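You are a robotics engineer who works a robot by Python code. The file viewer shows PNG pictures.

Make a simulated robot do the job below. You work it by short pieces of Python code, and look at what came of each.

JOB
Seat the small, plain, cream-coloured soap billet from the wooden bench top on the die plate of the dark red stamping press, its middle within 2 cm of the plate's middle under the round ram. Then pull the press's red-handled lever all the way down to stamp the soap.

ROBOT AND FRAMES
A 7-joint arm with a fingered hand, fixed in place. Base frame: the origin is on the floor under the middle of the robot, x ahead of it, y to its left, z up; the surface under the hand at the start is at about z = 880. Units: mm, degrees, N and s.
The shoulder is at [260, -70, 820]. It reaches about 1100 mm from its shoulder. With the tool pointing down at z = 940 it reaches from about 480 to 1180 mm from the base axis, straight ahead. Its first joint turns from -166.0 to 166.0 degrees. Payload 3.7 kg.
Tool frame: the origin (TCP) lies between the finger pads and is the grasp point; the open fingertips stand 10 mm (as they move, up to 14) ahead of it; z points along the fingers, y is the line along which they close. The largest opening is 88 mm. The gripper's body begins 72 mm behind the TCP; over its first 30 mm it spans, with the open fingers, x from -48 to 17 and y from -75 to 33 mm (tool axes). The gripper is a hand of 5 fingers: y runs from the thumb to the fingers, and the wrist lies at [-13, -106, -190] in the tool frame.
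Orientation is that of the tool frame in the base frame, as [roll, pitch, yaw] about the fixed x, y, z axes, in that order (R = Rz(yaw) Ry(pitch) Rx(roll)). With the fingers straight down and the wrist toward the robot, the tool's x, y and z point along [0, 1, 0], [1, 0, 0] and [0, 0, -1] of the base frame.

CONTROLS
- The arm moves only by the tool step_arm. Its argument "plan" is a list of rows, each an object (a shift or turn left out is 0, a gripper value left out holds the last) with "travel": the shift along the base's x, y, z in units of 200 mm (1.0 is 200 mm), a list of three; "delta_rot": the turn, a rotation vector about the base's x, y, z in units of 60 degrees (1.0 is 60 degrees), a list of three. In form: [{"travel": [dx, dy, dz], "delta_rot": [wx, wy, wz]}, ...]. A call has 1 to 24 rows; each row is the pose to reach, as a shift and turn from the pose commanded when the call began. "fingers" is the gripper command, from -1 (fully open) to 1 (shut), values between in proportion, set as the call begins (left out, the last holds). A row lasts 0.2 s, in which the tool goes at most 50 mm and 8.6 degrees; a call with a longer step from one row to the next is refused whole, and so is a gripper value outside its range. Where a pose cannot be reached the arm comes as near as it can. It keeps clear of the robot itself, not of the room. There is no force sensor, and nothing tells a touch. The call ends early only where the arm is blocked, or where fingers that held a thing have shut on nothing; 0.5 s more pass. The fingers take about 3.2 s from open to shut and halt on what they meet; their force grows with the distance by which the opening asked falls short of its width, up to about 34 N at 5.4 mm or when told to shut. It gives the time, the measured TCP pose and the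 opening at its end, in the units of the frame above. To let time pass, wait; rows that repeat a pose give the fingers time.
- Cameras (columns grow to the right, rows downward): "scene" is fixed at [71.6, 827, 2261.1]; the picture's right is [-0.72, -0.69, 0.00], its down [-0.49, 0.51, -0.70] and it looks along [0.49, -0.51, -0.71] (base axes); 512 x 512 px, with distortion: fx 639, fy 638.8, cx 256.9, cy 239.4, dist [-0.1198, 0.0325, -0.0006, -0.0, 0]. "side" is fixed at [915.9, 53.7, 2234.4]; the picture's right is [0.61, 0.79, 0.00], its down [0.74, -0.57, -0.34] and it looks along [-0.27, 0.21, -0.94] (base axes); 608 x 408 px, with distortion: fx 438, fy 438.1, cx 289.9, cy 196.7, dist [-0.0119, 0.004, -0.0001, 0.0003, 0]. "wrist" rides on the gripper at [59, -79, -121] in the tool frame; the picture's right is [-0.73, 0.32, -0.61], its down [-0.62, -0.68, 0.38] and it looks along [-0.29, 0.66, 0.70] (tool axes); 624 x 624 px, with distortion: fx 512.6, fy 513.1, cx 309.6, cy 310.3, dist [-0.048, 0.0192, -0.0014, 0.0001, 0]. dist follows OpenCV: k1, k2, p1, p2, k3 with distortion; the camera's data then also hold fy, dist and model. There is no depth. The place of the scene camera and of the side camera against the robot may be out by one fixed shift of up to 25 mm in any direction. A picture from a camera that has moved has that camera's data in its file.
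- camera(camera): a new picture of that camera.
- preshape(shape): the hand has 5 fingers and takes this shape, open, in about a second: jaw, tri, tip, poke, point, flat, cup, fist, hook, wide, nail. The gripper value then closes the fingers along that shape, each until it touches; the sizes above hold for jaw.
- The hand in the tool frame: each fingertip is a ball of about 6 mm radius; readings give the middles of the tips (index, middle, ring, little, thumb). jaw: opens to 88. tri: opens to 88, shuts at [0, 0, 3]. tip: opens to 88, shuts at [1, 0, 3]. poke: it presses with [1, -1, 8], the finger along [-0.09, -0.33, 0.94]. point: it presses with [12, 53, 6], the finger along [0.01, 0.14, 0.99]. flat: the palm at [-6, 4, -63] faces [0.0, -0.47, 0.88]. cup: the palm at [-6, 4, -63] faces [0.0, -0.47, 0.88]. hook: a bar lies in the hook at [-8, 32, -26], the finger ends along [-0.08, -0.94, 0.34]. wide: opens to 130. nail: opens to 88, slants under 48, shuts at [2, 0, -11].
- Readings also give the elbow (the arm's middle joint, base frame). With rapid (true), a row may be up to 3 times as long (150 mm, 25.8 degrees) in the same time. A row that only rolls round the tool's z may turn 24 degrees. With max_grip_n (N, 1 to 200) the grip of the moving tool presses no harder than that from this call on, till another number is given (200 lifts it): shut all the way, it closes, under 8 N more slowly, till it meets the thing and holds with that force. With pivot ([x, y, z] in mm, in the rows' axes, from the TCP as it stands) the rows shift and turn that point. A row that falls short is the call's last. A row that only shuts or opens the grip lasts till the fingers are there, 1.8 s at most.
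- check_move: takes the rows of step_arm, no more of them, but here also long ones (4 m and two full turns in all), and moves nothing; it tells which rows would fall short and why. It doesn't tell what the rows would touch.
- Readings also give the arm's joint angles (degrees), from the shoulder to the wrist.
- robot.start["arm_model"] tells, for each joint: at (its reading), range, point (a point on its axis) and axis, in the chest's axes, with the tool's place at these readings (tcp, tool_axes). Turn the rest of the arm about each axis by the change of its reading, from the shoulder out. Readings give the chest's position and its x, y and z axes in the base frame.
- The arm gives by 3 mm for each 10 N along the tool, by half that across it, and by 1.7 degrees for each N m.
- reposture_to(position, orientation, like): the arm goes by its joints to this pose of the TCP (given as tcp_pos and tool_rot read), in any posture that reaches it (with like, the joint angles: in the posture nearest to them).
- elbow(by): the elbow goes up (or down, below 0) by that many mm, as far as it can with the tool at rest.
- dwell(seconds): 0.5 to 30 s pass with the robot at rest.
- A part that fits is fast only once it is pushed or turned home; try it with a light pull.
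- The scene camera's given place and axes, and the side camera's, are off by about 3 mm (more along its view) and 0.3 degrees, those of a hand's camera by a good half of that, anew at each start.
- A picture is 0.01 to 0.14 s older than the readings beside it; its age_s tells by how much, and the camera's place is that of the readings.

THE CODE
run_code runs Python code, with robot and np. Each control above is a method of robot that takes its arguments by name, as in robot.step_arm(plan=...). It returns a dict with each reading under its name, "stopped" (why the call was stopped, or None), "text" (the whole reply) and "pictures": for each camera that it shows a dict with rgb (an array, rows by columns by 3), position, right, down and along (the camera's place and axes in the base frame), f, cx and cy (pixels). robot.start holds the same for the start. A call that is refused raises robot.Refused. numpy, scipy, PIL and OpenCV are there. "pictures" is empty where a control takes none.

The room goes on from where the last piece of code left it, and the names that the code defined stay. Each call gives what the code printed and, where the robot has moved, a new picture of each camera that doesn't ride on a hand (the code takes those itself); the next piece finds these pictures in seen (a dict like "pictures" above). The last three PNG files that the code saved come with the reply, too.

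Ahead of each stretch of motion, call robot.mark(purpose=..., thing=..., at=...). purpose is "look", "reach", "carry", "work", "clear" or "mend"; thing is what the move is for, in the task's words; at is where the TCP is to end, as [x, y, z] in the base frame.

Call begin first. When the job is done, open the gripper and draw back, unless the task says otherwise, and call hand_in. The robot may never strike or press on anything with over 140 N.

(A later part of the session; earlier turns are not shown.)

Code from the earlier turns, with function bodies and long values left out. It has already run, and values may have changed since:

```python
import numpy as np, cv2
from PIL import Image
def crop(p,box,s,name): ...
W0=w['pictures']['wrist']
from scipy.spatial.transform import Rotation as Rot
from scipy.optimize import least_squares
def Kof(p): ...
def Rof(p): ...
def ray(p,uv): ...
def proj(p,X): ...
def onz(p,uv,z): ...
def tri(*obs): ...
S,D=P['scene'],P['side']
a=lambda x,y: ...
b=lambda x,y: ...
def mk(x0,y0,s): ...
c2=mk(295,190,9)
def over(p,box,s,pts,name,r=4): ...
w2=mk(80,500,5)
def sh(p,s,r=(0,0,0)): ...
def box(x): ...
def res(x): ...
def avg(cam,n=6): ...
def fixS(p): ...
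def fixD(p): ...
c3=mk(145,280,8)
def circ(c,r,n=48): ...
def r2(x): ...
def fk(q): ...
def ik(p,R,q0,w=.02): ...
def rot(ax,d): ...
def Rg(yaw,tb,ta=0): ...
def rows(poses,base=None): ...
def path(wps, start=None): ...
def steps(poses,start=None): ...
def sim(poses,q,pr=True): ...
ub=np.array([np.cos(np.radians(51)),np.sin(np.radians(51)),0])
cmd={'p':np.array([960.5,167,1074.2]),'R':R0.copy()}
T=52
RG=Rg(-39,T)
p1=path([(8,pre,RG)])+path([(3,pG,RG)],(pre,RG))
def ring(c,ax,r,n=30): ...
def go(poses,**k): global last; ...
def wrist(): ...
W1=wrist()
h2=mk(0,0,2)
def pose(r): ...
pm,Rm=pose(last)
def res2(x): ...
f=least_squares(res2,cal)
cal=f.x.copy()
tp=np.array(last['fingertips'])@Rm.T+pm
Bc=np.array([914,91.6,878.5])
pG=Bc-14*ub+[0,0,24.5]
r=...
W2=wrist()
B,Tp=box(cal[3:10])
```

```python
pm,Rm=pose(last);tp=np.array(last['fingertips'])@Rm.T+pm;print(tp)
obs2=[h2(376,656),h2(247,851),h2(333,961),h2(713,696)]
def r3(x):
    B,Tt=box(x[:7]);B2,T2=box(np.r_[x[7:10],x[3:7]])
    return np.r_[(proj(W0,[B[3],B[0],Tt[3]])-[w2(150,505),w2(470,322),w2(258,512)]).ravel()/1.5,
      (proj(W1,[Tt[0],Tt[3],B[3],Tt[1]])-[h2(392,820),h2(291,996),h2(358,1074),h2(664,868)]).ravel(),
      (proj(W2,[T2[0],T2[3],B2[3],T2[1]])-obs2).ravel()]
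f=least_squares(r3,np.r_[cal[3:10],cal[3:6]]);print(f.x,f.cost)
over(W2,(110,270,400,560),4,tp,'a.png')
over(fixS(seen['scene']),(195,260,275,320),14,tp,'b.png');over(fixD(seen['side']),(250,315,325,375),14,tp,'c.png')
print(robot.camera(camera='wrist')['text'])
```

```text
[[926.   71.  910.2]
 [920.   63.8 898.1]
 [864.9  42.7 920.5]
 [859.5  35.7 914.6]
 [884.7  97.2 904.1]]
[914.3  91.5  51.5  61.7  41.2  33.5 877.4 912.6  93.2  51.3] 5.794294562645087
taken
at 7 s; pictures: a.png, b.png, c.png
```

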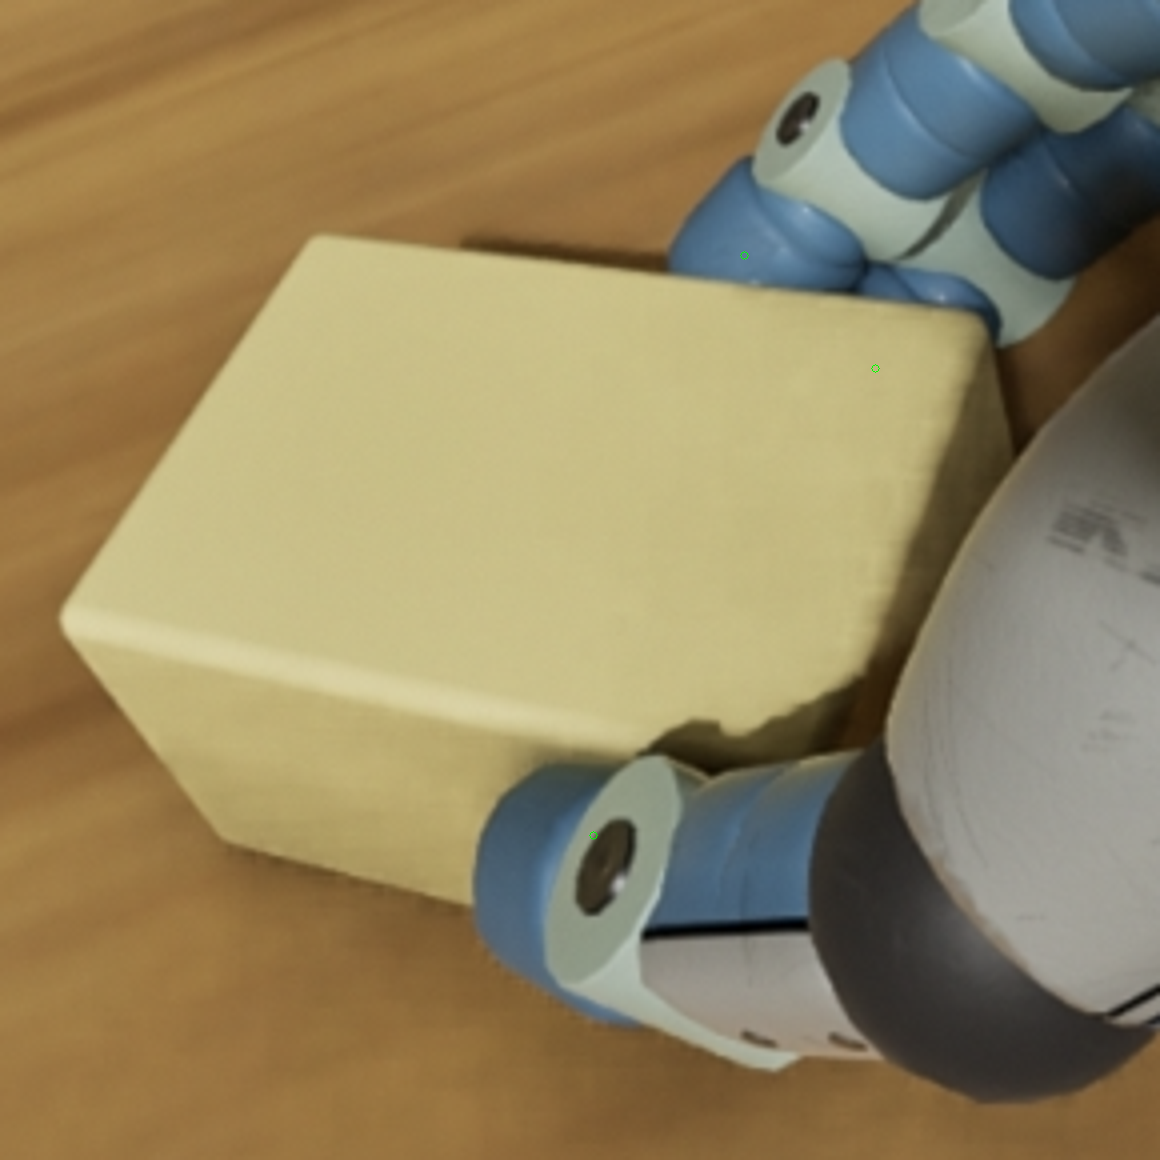

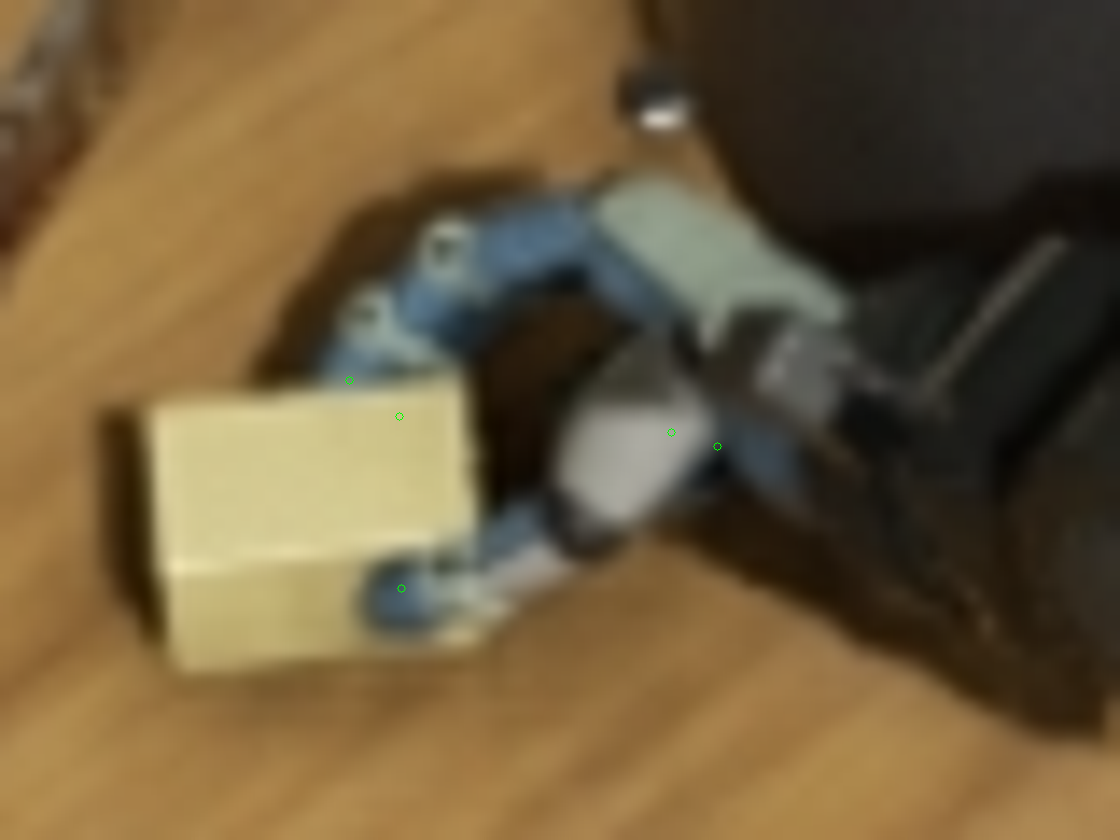

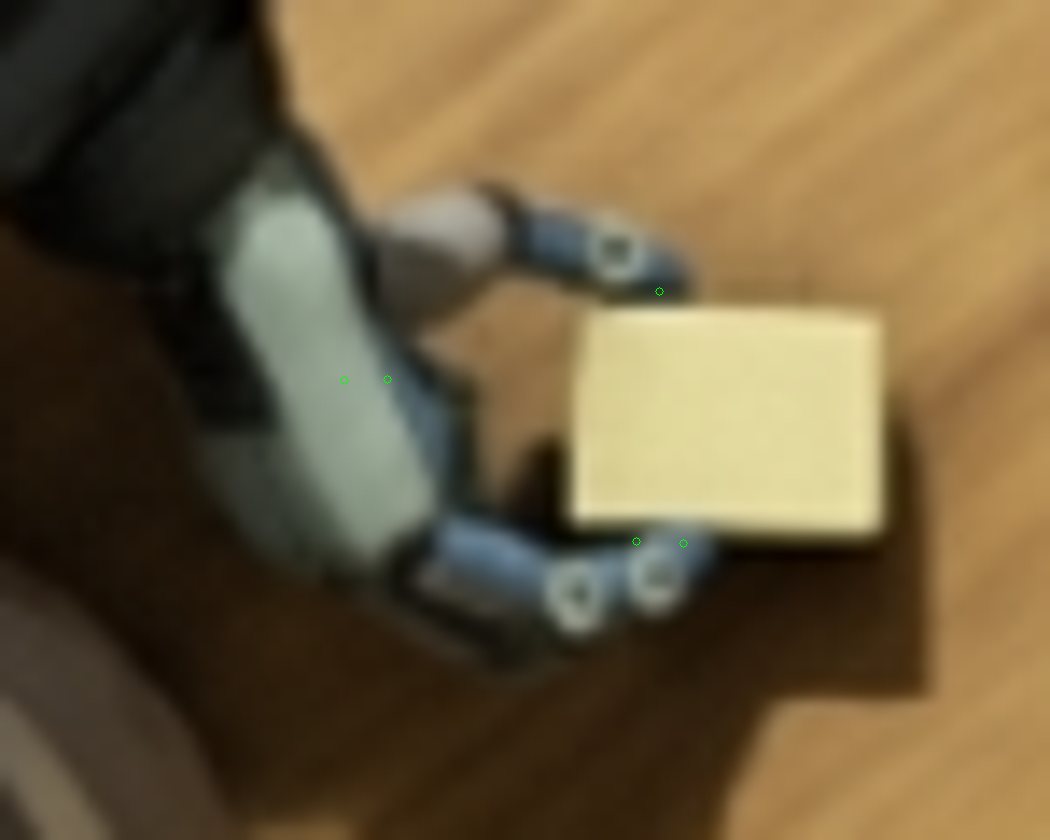

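```python
bx=f.x.copy()
B2,T2=box(np.r_[bx[7:10],bx[3:7]]);inhand=(np.vstack([B2,T2])-pm)@Rm
print('centre in tool',inhand.mean(0))
S1,D1=fixS(S),fixD(D)
print(tri((S1,c3(568,852)),(D1,c2(160,495))),tri((S1,a(374,579)),(D1,b(353,415))),tri((S1,a(608,1009)),(D1,c2(120,481))))
robot.mark(purpose='carry',thing='soap billet',at=[749,333,938])
r=go([(pG+[0,0,9],RG),(pG+[-3,2,26],RG),(pG+[-12,8,44],RG)])
W3=wrist();pm,Rm=pose(last);over(W3,(0,0,624,624),2,inhand@Rm.T+pm,'a.png')
```

```text
centre in tool [ 1.2 -0.5 20. ]
(array([705. , 297.4, 912.8]), [0.3, 0.3]) (array([ 748.2,  350.6, 1233.2]), [0.3, 0.3]) (array([690.8, 292.5, 898.9]), [0.0, 0.0])
clock: 7.6
tcp_pos: [890.1, 88.4, 949.0]
tool_rot: [-180.0, -51.8, 51.0]
finger_gap: 33.6
shape: tri
fingertips: [[7.1, 23.8, 3.4], [-6.9, 23.8, 3.3], [-21.2, -4.3, -54.0], [-31.0, -4.8, -58.3], [0.0, -24.7, 2.5]]
joint angles: [-37.0, 8.9, -26.4, 119.5, 8.7, -7.8, 61.3]
elbow: [359.0, -18.8, 1274.9]
joints allow a turn about the tool's z of: [180.0, -350.0]
chest position: [261.1, -0.2, 818.9]
chest axes: [[1.0, 0.0, -0.0011], [0.0, 1.0, 0.0001], [0.0011, -0.0001, 1.0]]
stopped None err [-3.1 -0.3  2. ] [-0.2  0.1  0. ]
at 8 s; pictures: scene, side, a.png
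```

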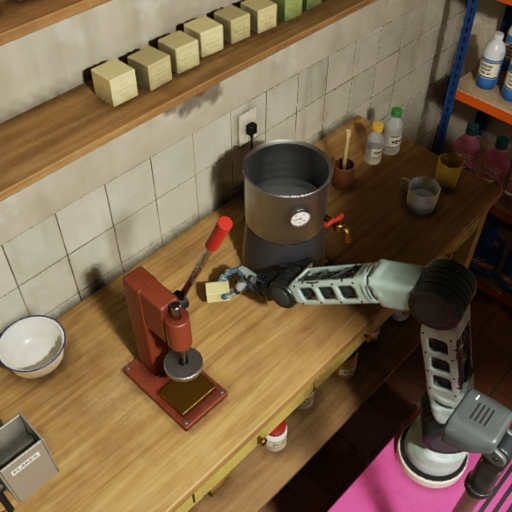

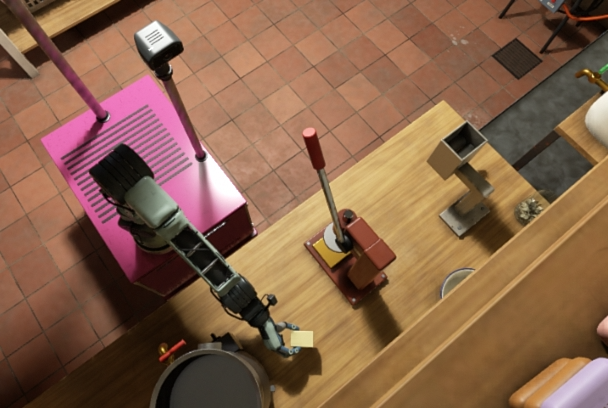

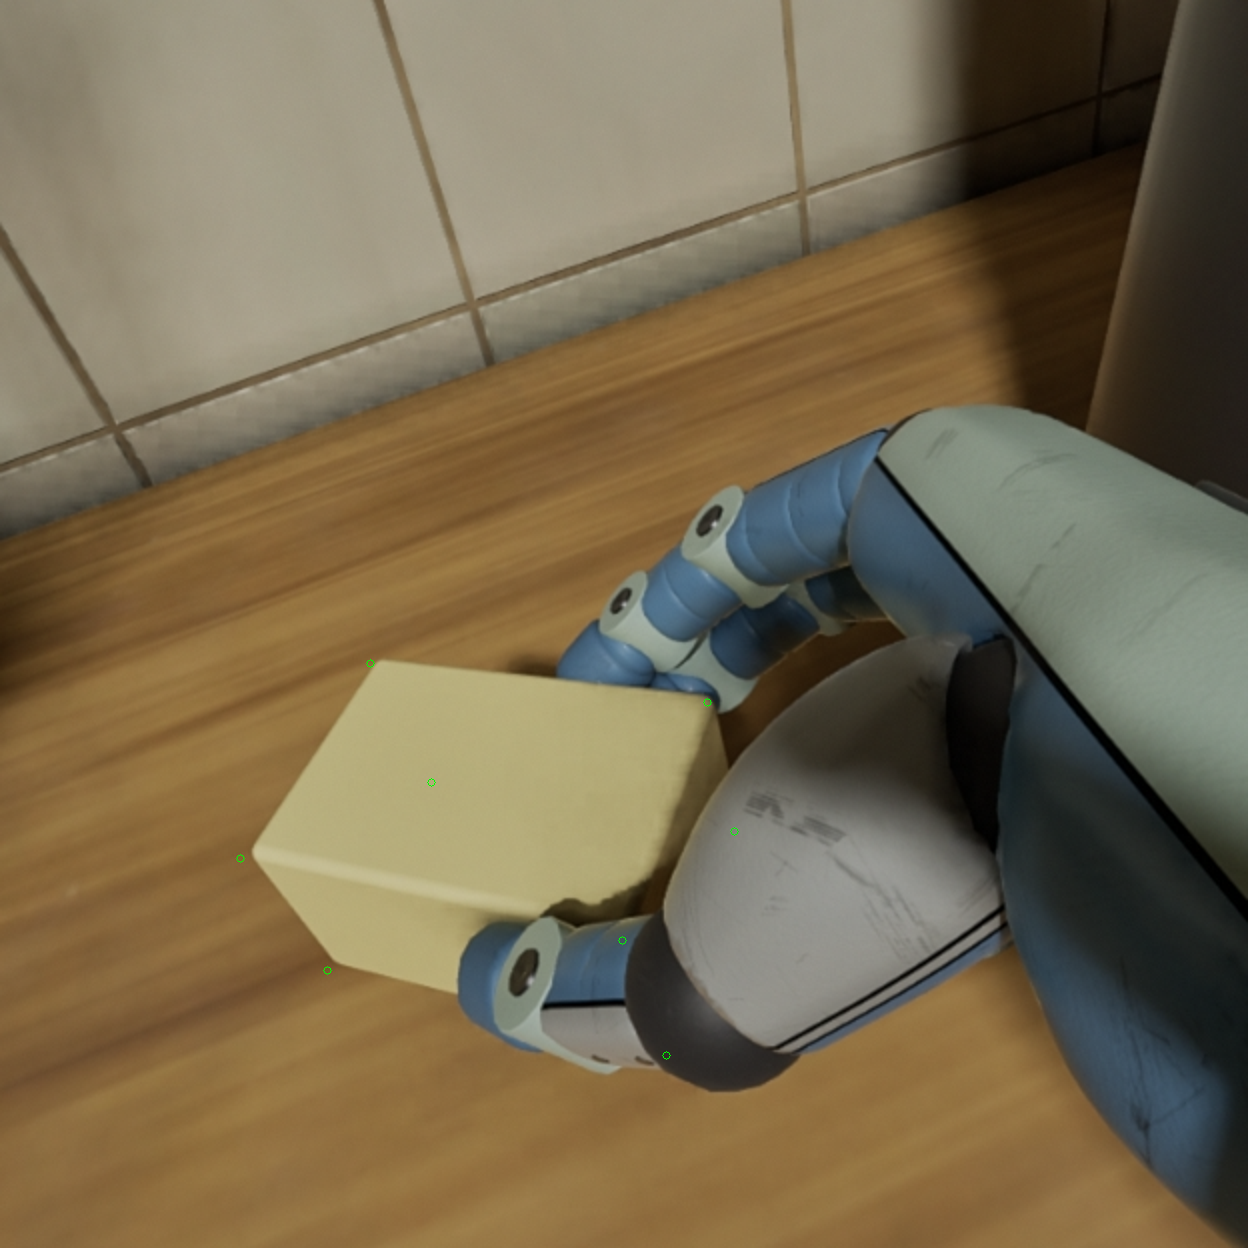

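```python
cmd['p']=cmd['p']+[-2.6,-0.5,2.0]
pp=path([(1,[872,101,954],Rg(-35,T)),(4,[775,180,960],Rg(-20,T)),(6,[745,226,960],Rg(-13,T)),(7,[742,240,959],Rg(-11,T))])
print(steps(pp).T);sim(pp,np.array(last['joint angles']))
r=go(pp)
W4=wrist();Image.fromarray(W4['rgb']).resize((1248,1248),Image.BICUBIC).save('a.png')
```

```text
[[23.1 38.1 47.2 40.1 31.2 23.9 14.4]
 [ 4.   5.   5.   5.   3.5  3.5  2. ]]
[872. 101. 954.] [-29.3   6.6 -17.2 121.   -0.6  -7.8  67.6] el [ 347.3  -35.3 1278.3] wr [ 695.1   32.8 1061. ]
[841.3 123.3 956.9] [-23.7   3.7  -9.  123.8 -12.   -8.2  76.4] el [ 328.1  -47.5 1282.3] wr [ 670.9   39.9 1063.9]
[804.  152.3 959.1] [-23.3   0.8  -5.3 126.8 -19.5  -8.6  82.6] el [ 305.6  -54.7 1285.3] wr [ 641.6   54.4 1066.1]
[775. 180. 960.] [-24.7  -0.9  -3.8 128.6 -29.6  -9.3  91.4] el [ 292.2  -58.3 1286.5] wr [ 621.7   68.4 1067. ]
[756.2 204.9 960. ] [-26.5  -1.5  -2.6 129.2 -32.5  -9.6  94. ] el [ 287.3  -58.7 1286.8] wr [ 610.    84.1 1067. ]
[745. 226. 960.] [-28.3  -1.3  -2.5 129.  -39.5 -10.3 100. ] el [ 288.6  -56.9 1286.7] wr [ 606.5   96.5 1067. ]
[742. 240. 959.] [-29.1  -0.6  -2.2 128.3 -42.6 -10.9 102.7] el [ 293.5  -53.4 1286.3] wr [ 608.1  105.8 1066. ]
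clock: 9.5
tcp_pos: [745.1, 241.9, 959.1]
tool_rot: [-179.8, -51.7, 78.8]
finger_gap: 33.6
shape: tri
fingertips: [[7.1, 23.8, 3.4], [-6.9, 23.8, 3.3], [-19.9, -3.7, -54.5], [-31.5, -4.9, -59.7], [0.0, -24.7, 2.5]]
joint angles: [-27.1, -0.4, -0.3, 127.9, -43.7, -10.4, 103.9]
elbow: [295.2, -53.9, 1289.6]
joints allow a turn about the tool's z of: [0.0, -340.0]
chest position: [261.0, -0.2, 818.9]
chest axes: [[1.0, -0.0001, -0.001], [0.0001, 1.0, 0.0001], [0.001, -0.0001, 1.0]]
stopped None err [3.1 1.9 0.1] [-0.3  0.2 -0. ]
at 9 s; pictures: scene, side, a.png
```

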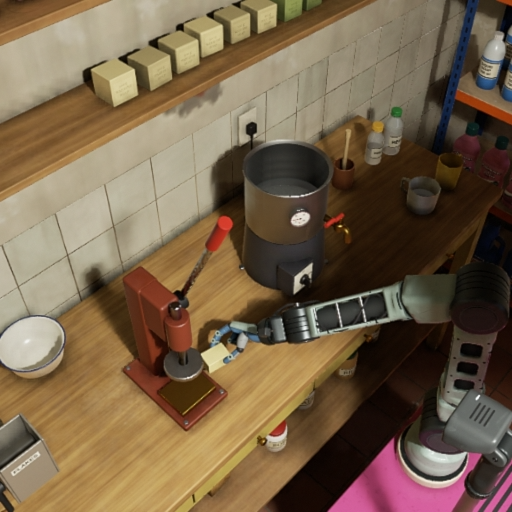

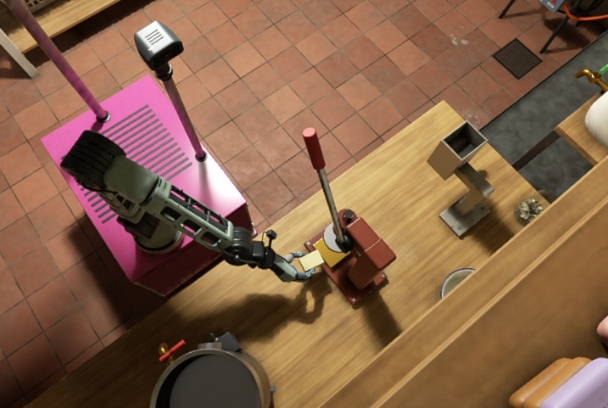

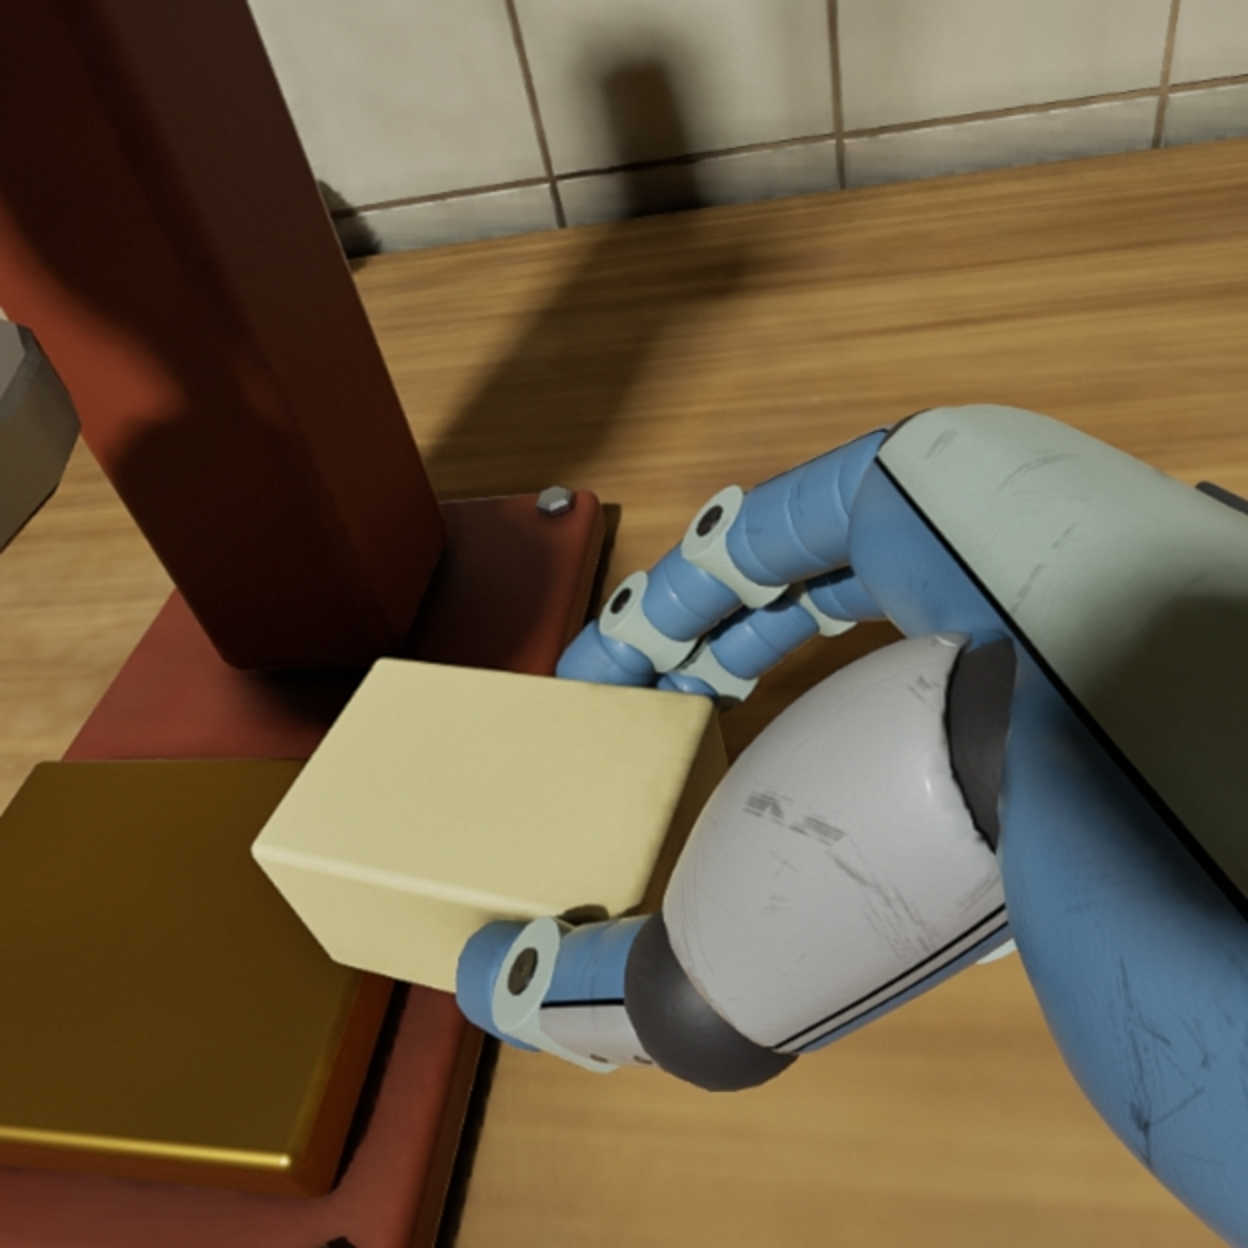

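```python
print('FR',tri((S1,c3(568,852)),(D1,c2(160,495)),(W4,h2(294,1164))))
print('BL',tri((S1,c3(103,893)),(W4,h2(36,761))))
print('screw BR',tri((D1,c2(529,989)),(W4,h2(554,497))))
for z in (906,909,912,915):
    A_,B_=onz(W4,h2(294,1164),z),onz(W4,h2(36,761),z);print(z,A_,B_,(A_+B_)/2,onz(S1,c3(568,852),z),onz(S1,c3(103,893),z))
print('bottom corner',onz(W4,h2(322,1200),896))
eS=[(153,680),(165,625),(200,578),(380,541),(430,580),(462,650),(445,715),(400,758),(340,781),(270,783),(205,757),(170,722)]
eD=[(335,298),(290,335),(260,400),(265,460),(300,520),(350,552),(410,562)]
g=least_squares(r2,[750,350,1030,45]);print(g.x)
pts=np.vstack([circ(g.x[:3],g.x[3]),circ(g.x[:3]-[0,0,14],g.x[3])]);pts=pts[pts[:,1]<350]
over(W4,(0,0,624,624),2,pts,'a.png')
pm,Rm=pose(last);tp=np.vstack([np.array(last['fingertips']),inhand])@Rm.T+pm
over(fixS(seen['scene']),(150,300,290,430),8,tp,'b.png');over(fixD(seen['side']),(250,210,370,310),9,tp,'c.png')
```

```text
FR (array([705.9, 297.1, 912.8]), [1.1, 0.9, 1.7])
BL (array([794.2, 404.7, 914.6]), [0.7, 0.7])
screw BR (array([907.1, 291.7, 903.2]), [0.2, 0.2])
906 [709.7 300.8 906. ] [802.3 415.8 906. ] [756.  358.3 906. ] [708.  294.5 906. ] [798.  402.3 906. ]
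909 [708.8 299.  909. ] [799.8 412.  909. ] [754.3 355.5 909. ] [706.6 295.7 909. ] [796.4 403.2 909. ]
912 [707.9 297.3 912. ] [797.3 408.3 912. ] [752.6 352.8 912. ] [705.2 296.9 912. ] [794.8 404.1 912. ]
915 [707.  295.5 915. ] [794.8 404.6 915. ] [750.9 350.  915. ] [703.7 298.1 915. ] [793.1 405.1 915. ]
bottom corner [707.2 298.7 896. ]
[ 750.1  348.7 1025.7   43.4]
at 9 s; pictures: a.png, b.png, c.png
```

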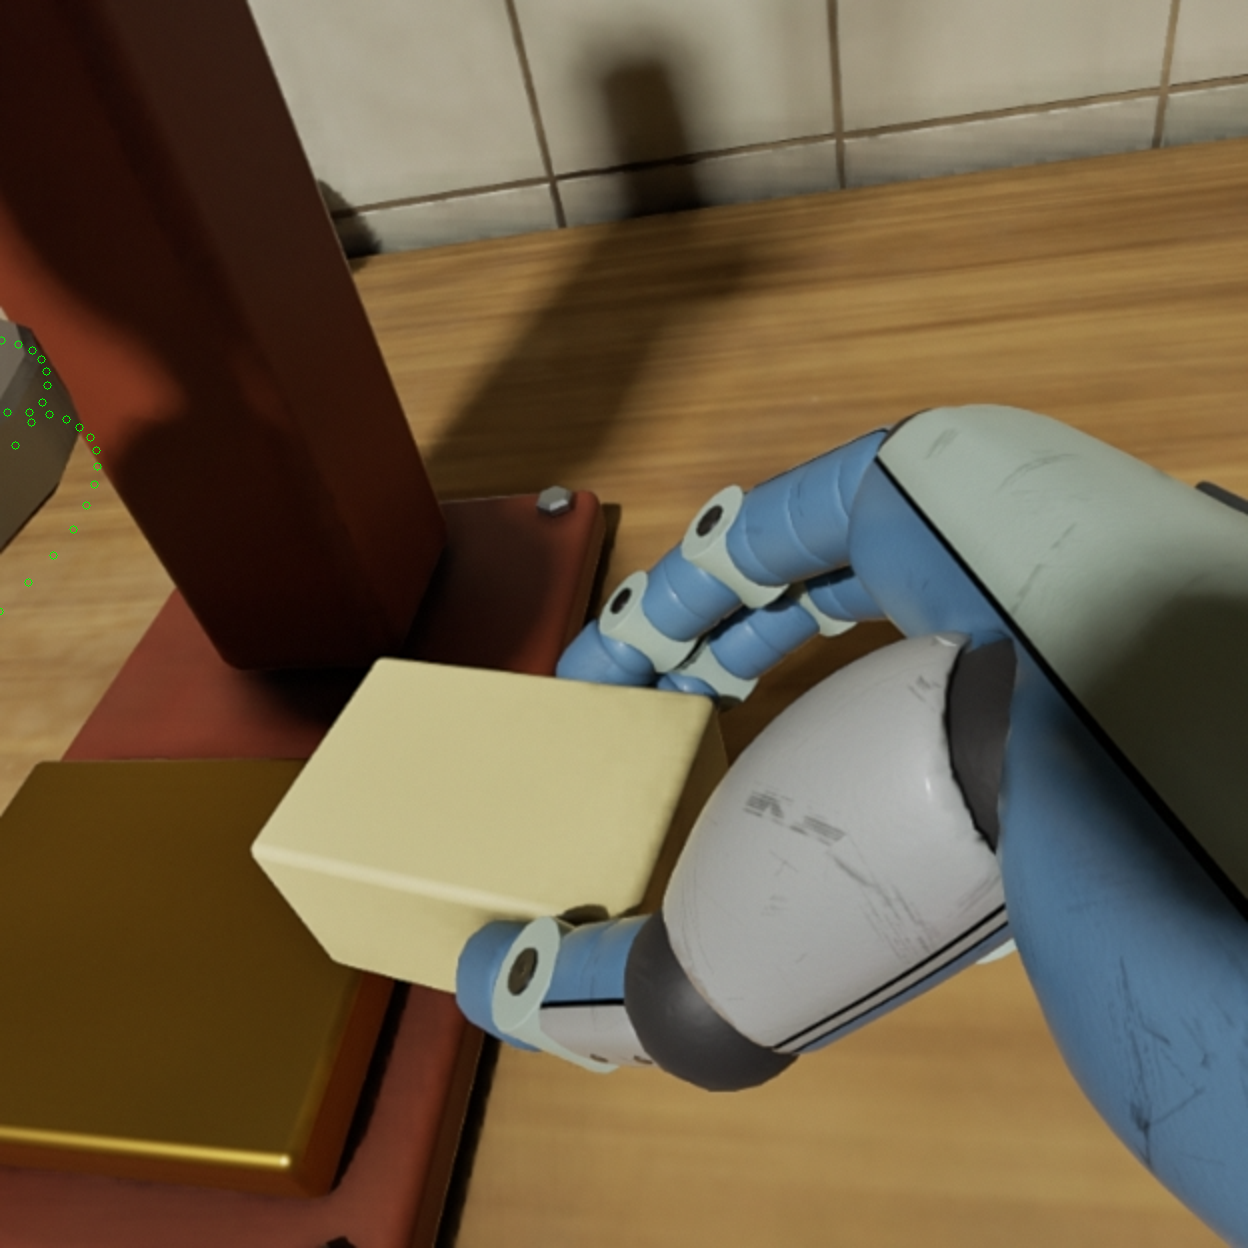

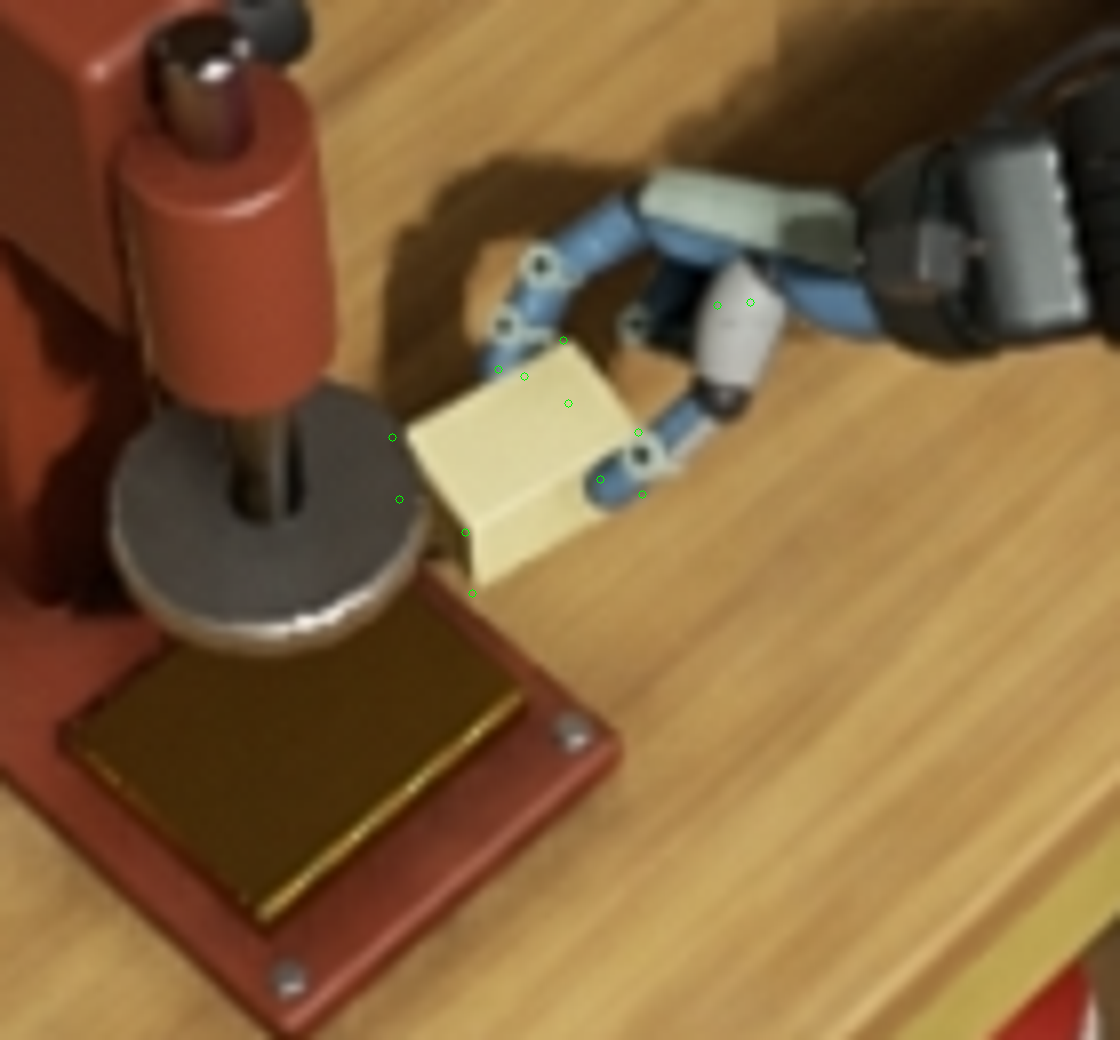

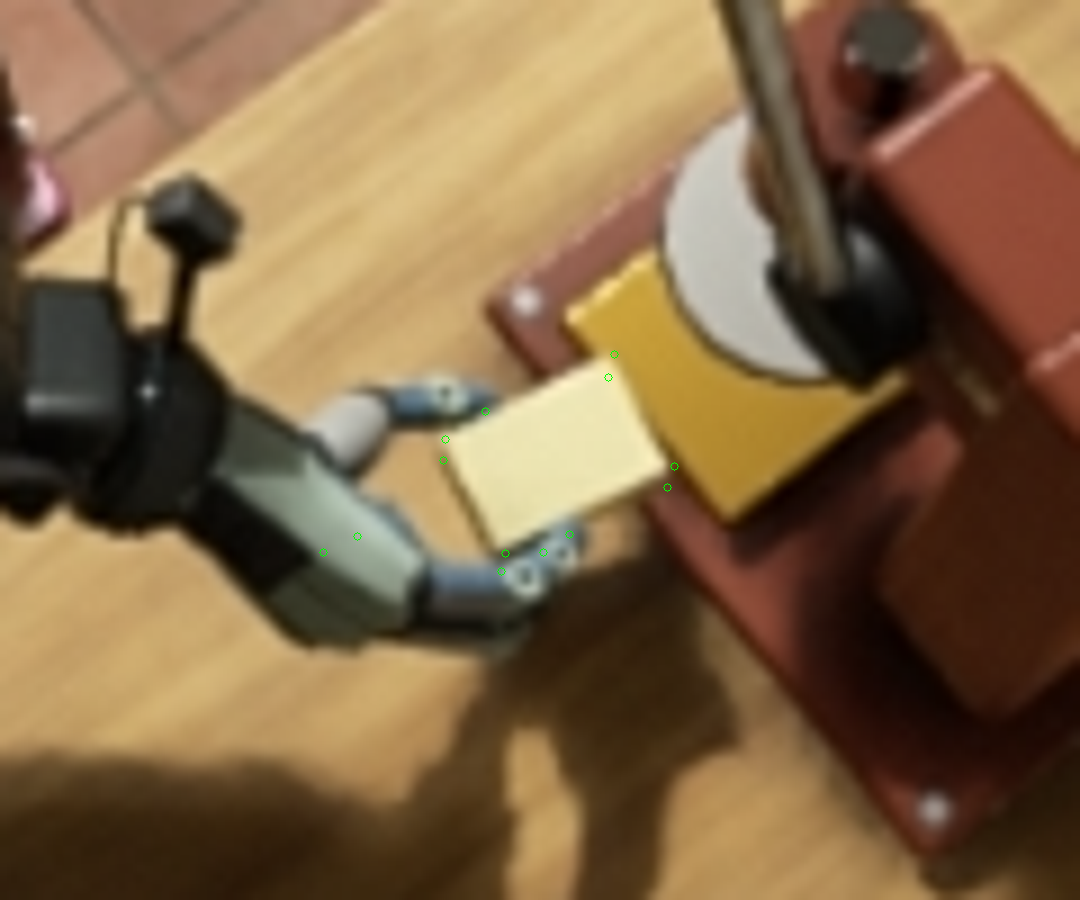

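```python
cmd['p']=cmd['p']+[2.5,1.5,0]
RP=Rg(-5,T);up=rot('z',-5)@[0,1,0];pP=np.array([750.5,350.5,940.])-16*up
robot.mark(purpose='carry',thing='soap billet',at=pP.round().tolist())
pp=path([(2,pP-42*up+[0,0,13],Rg(-7,T)),(4,pP-3*up+[0,0,7],RP),(6,pP,RP)])
print(steps(pp).T)
r=go(pp)
W5=wrist();Image.fromarray(W5['rgb']).resize((1248,1248),Image.BICUBIC).save('a.png')
```

```text
[[27.4 24.2 24.5 15.   4.   3.7]
 [ 2.   2.   1.   1.   0.   0. ]]
clock: 11.0
tcp_pos: [748.7, 334.2, 941.0]
tool_rot: [179.7, -52.2, 85.2]
finger_gap: 33.3
shape: tri
fingertips: [[7.1, 23.8, 3.4], [-6.9, 23.8, 3.3], [-19.9, -3.7, -54.5], [-31.5, -4.9, -59.7], [2.3, -24.7, 3.2]]
joint angles: [-34.7, 7.4, 0.2, 122.0, -27.9, -11.5, 89.2]
elbow: [342.3, -8.3, 1276.8]
joints allow a turn about the tool's z of: [170.0, -340.0]
chest position: [260.9, -0.1, 818.9]
chest axes: [[1.0, 0.0, -0.0009], [0.0, 1.0, 0.0], [0.0009, 0.0, 1.0]]
stopped None err [-0.4 -0.4  1. ] [ 0.2 -0.2 -0. ]
at 11 s; pictures: scene, side, a.png
```

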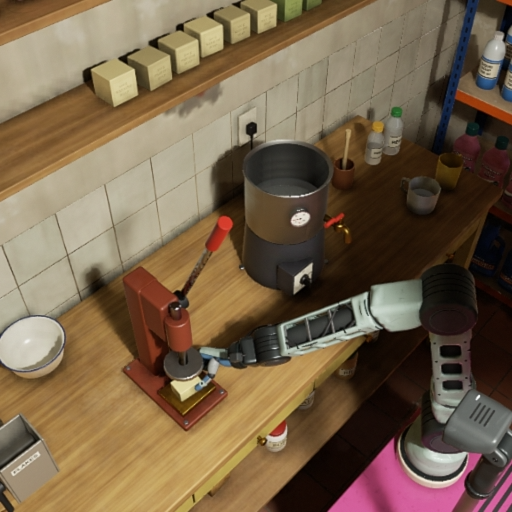

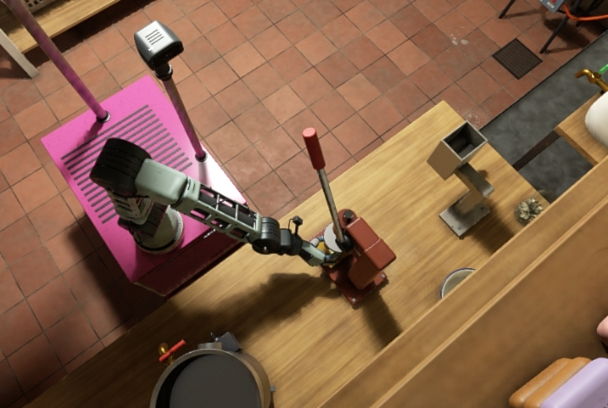

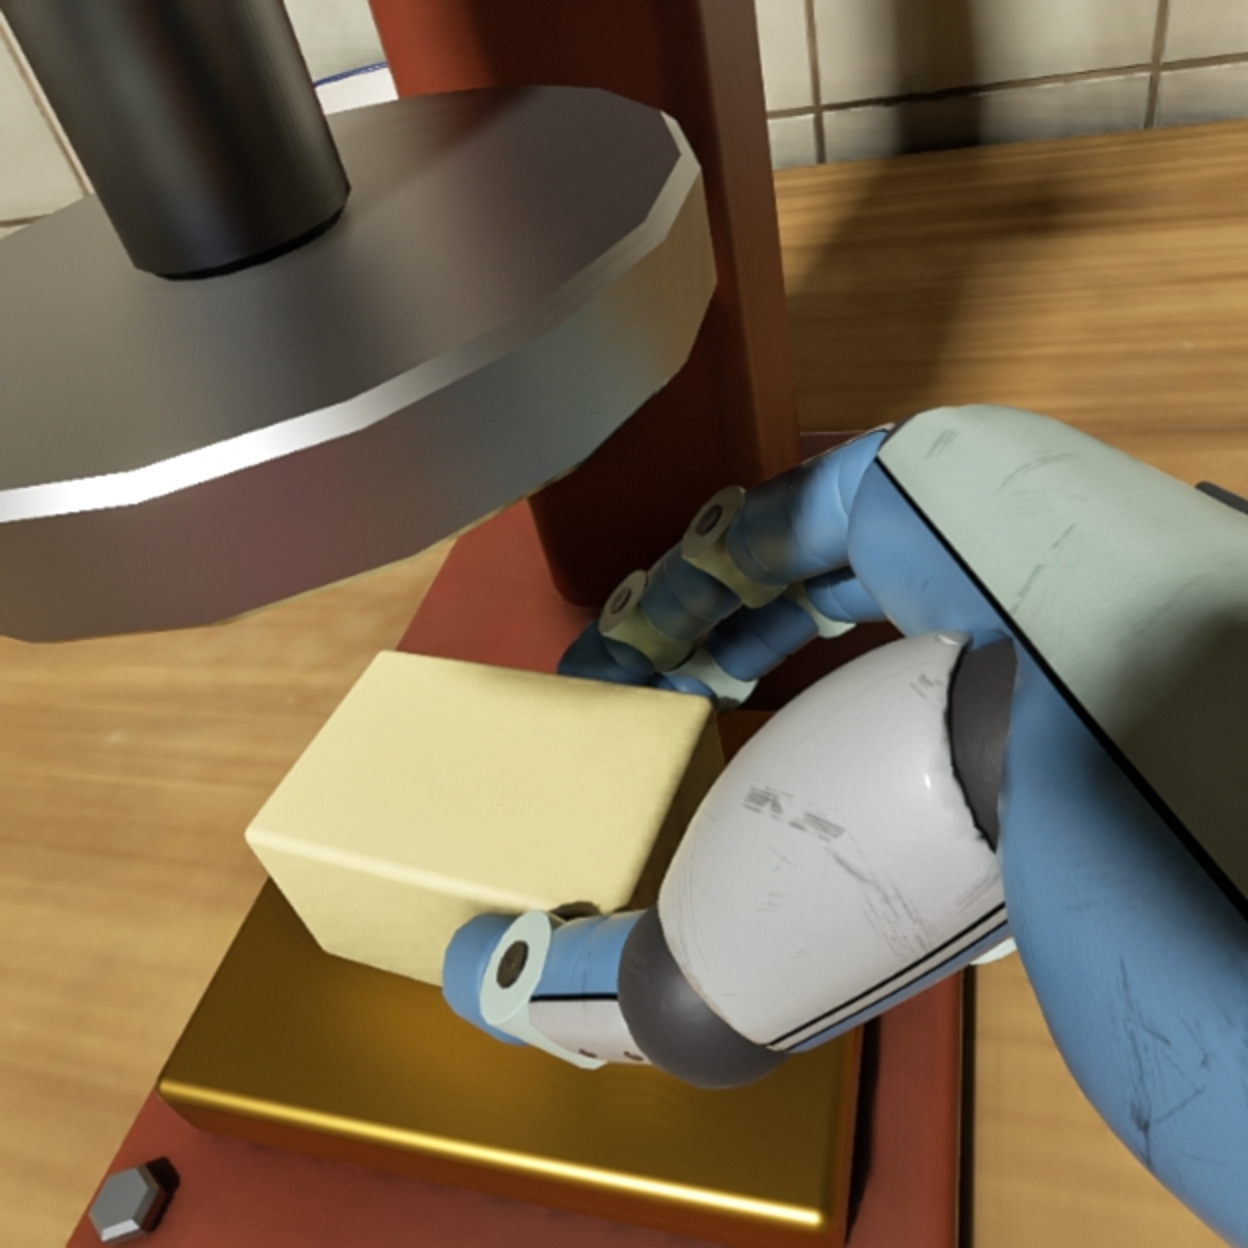

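```python
zp=915
FL,FR=onz(W5,h2(160,1085),zp),onz(W5,h2(828,1224),zp)
tc=np.array([onz(W5,h2(*u),zp+33) for u in [(381,649),(243,836),(714,697),(626,915)]])
print(FL,FR,(FL+FR)/2+[44.5,0,0],'billet',tc,tc.mean(0))
ht=tri((S1,a(624,165)),(D1,b(197,89)))[0];print('handle top',ht)
def ony(p,uv,y):
    o,d=ray(p,uv);return o+d*(y-o[1])/d[1]
print('rod scene',[ony(S1,u,308) for u in (a(533,300),a(423,508),c3(315,105))])
print('rod side',[ony(D1,u,308) for u in (b(242,240),c2(288,5),c2(410,450))])
def ringy(c,r,n=24):
    t=np.linspace(0,2*np.pi,n,endpoint=False);return np.c_[c[0]+r*np.cos(t),np.full(n,c[1]),c[2]+r*np.sin(t)]
pts=np.vstack([ringy([785,y,1178],23) for y in (295,322)])
def br(p): 
    q=dict(p);q['rgb']=(255*(p['rgb']/255.)**.55).astype(np.uint8);return q
over(br(S1),(160,275,205,320),22,pts,'a.png',3);over(br(D1),(322,220,367,265),22,pts,'b.png',3)
```

```text
[707.  400.9 915. ] [706.4 295.6 915. ] [751.2 348.2 915. ] billet [[773.8 377.1 948. ]
 [733.7 382.6 948. ]
 [765.8 316.5 948. ]
 [728.  321.  948. ]] [750.3 349.3 948. ]
handle top [ 632.8  308.4 1514.1]
rod scene [array([ 685.3,  308. , 1410.9]), array([ 767.5,  308. , 1225.6]), array([ 769. ,  308. , 1219.4])]
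rod side [array([ 676. ,  308. , 1421.6]), array([ 703.5,  308. , 1364.2]), array([ 779.1,  308. , 1181.5])]
at 11 s; pictures: a.png, b.png
```

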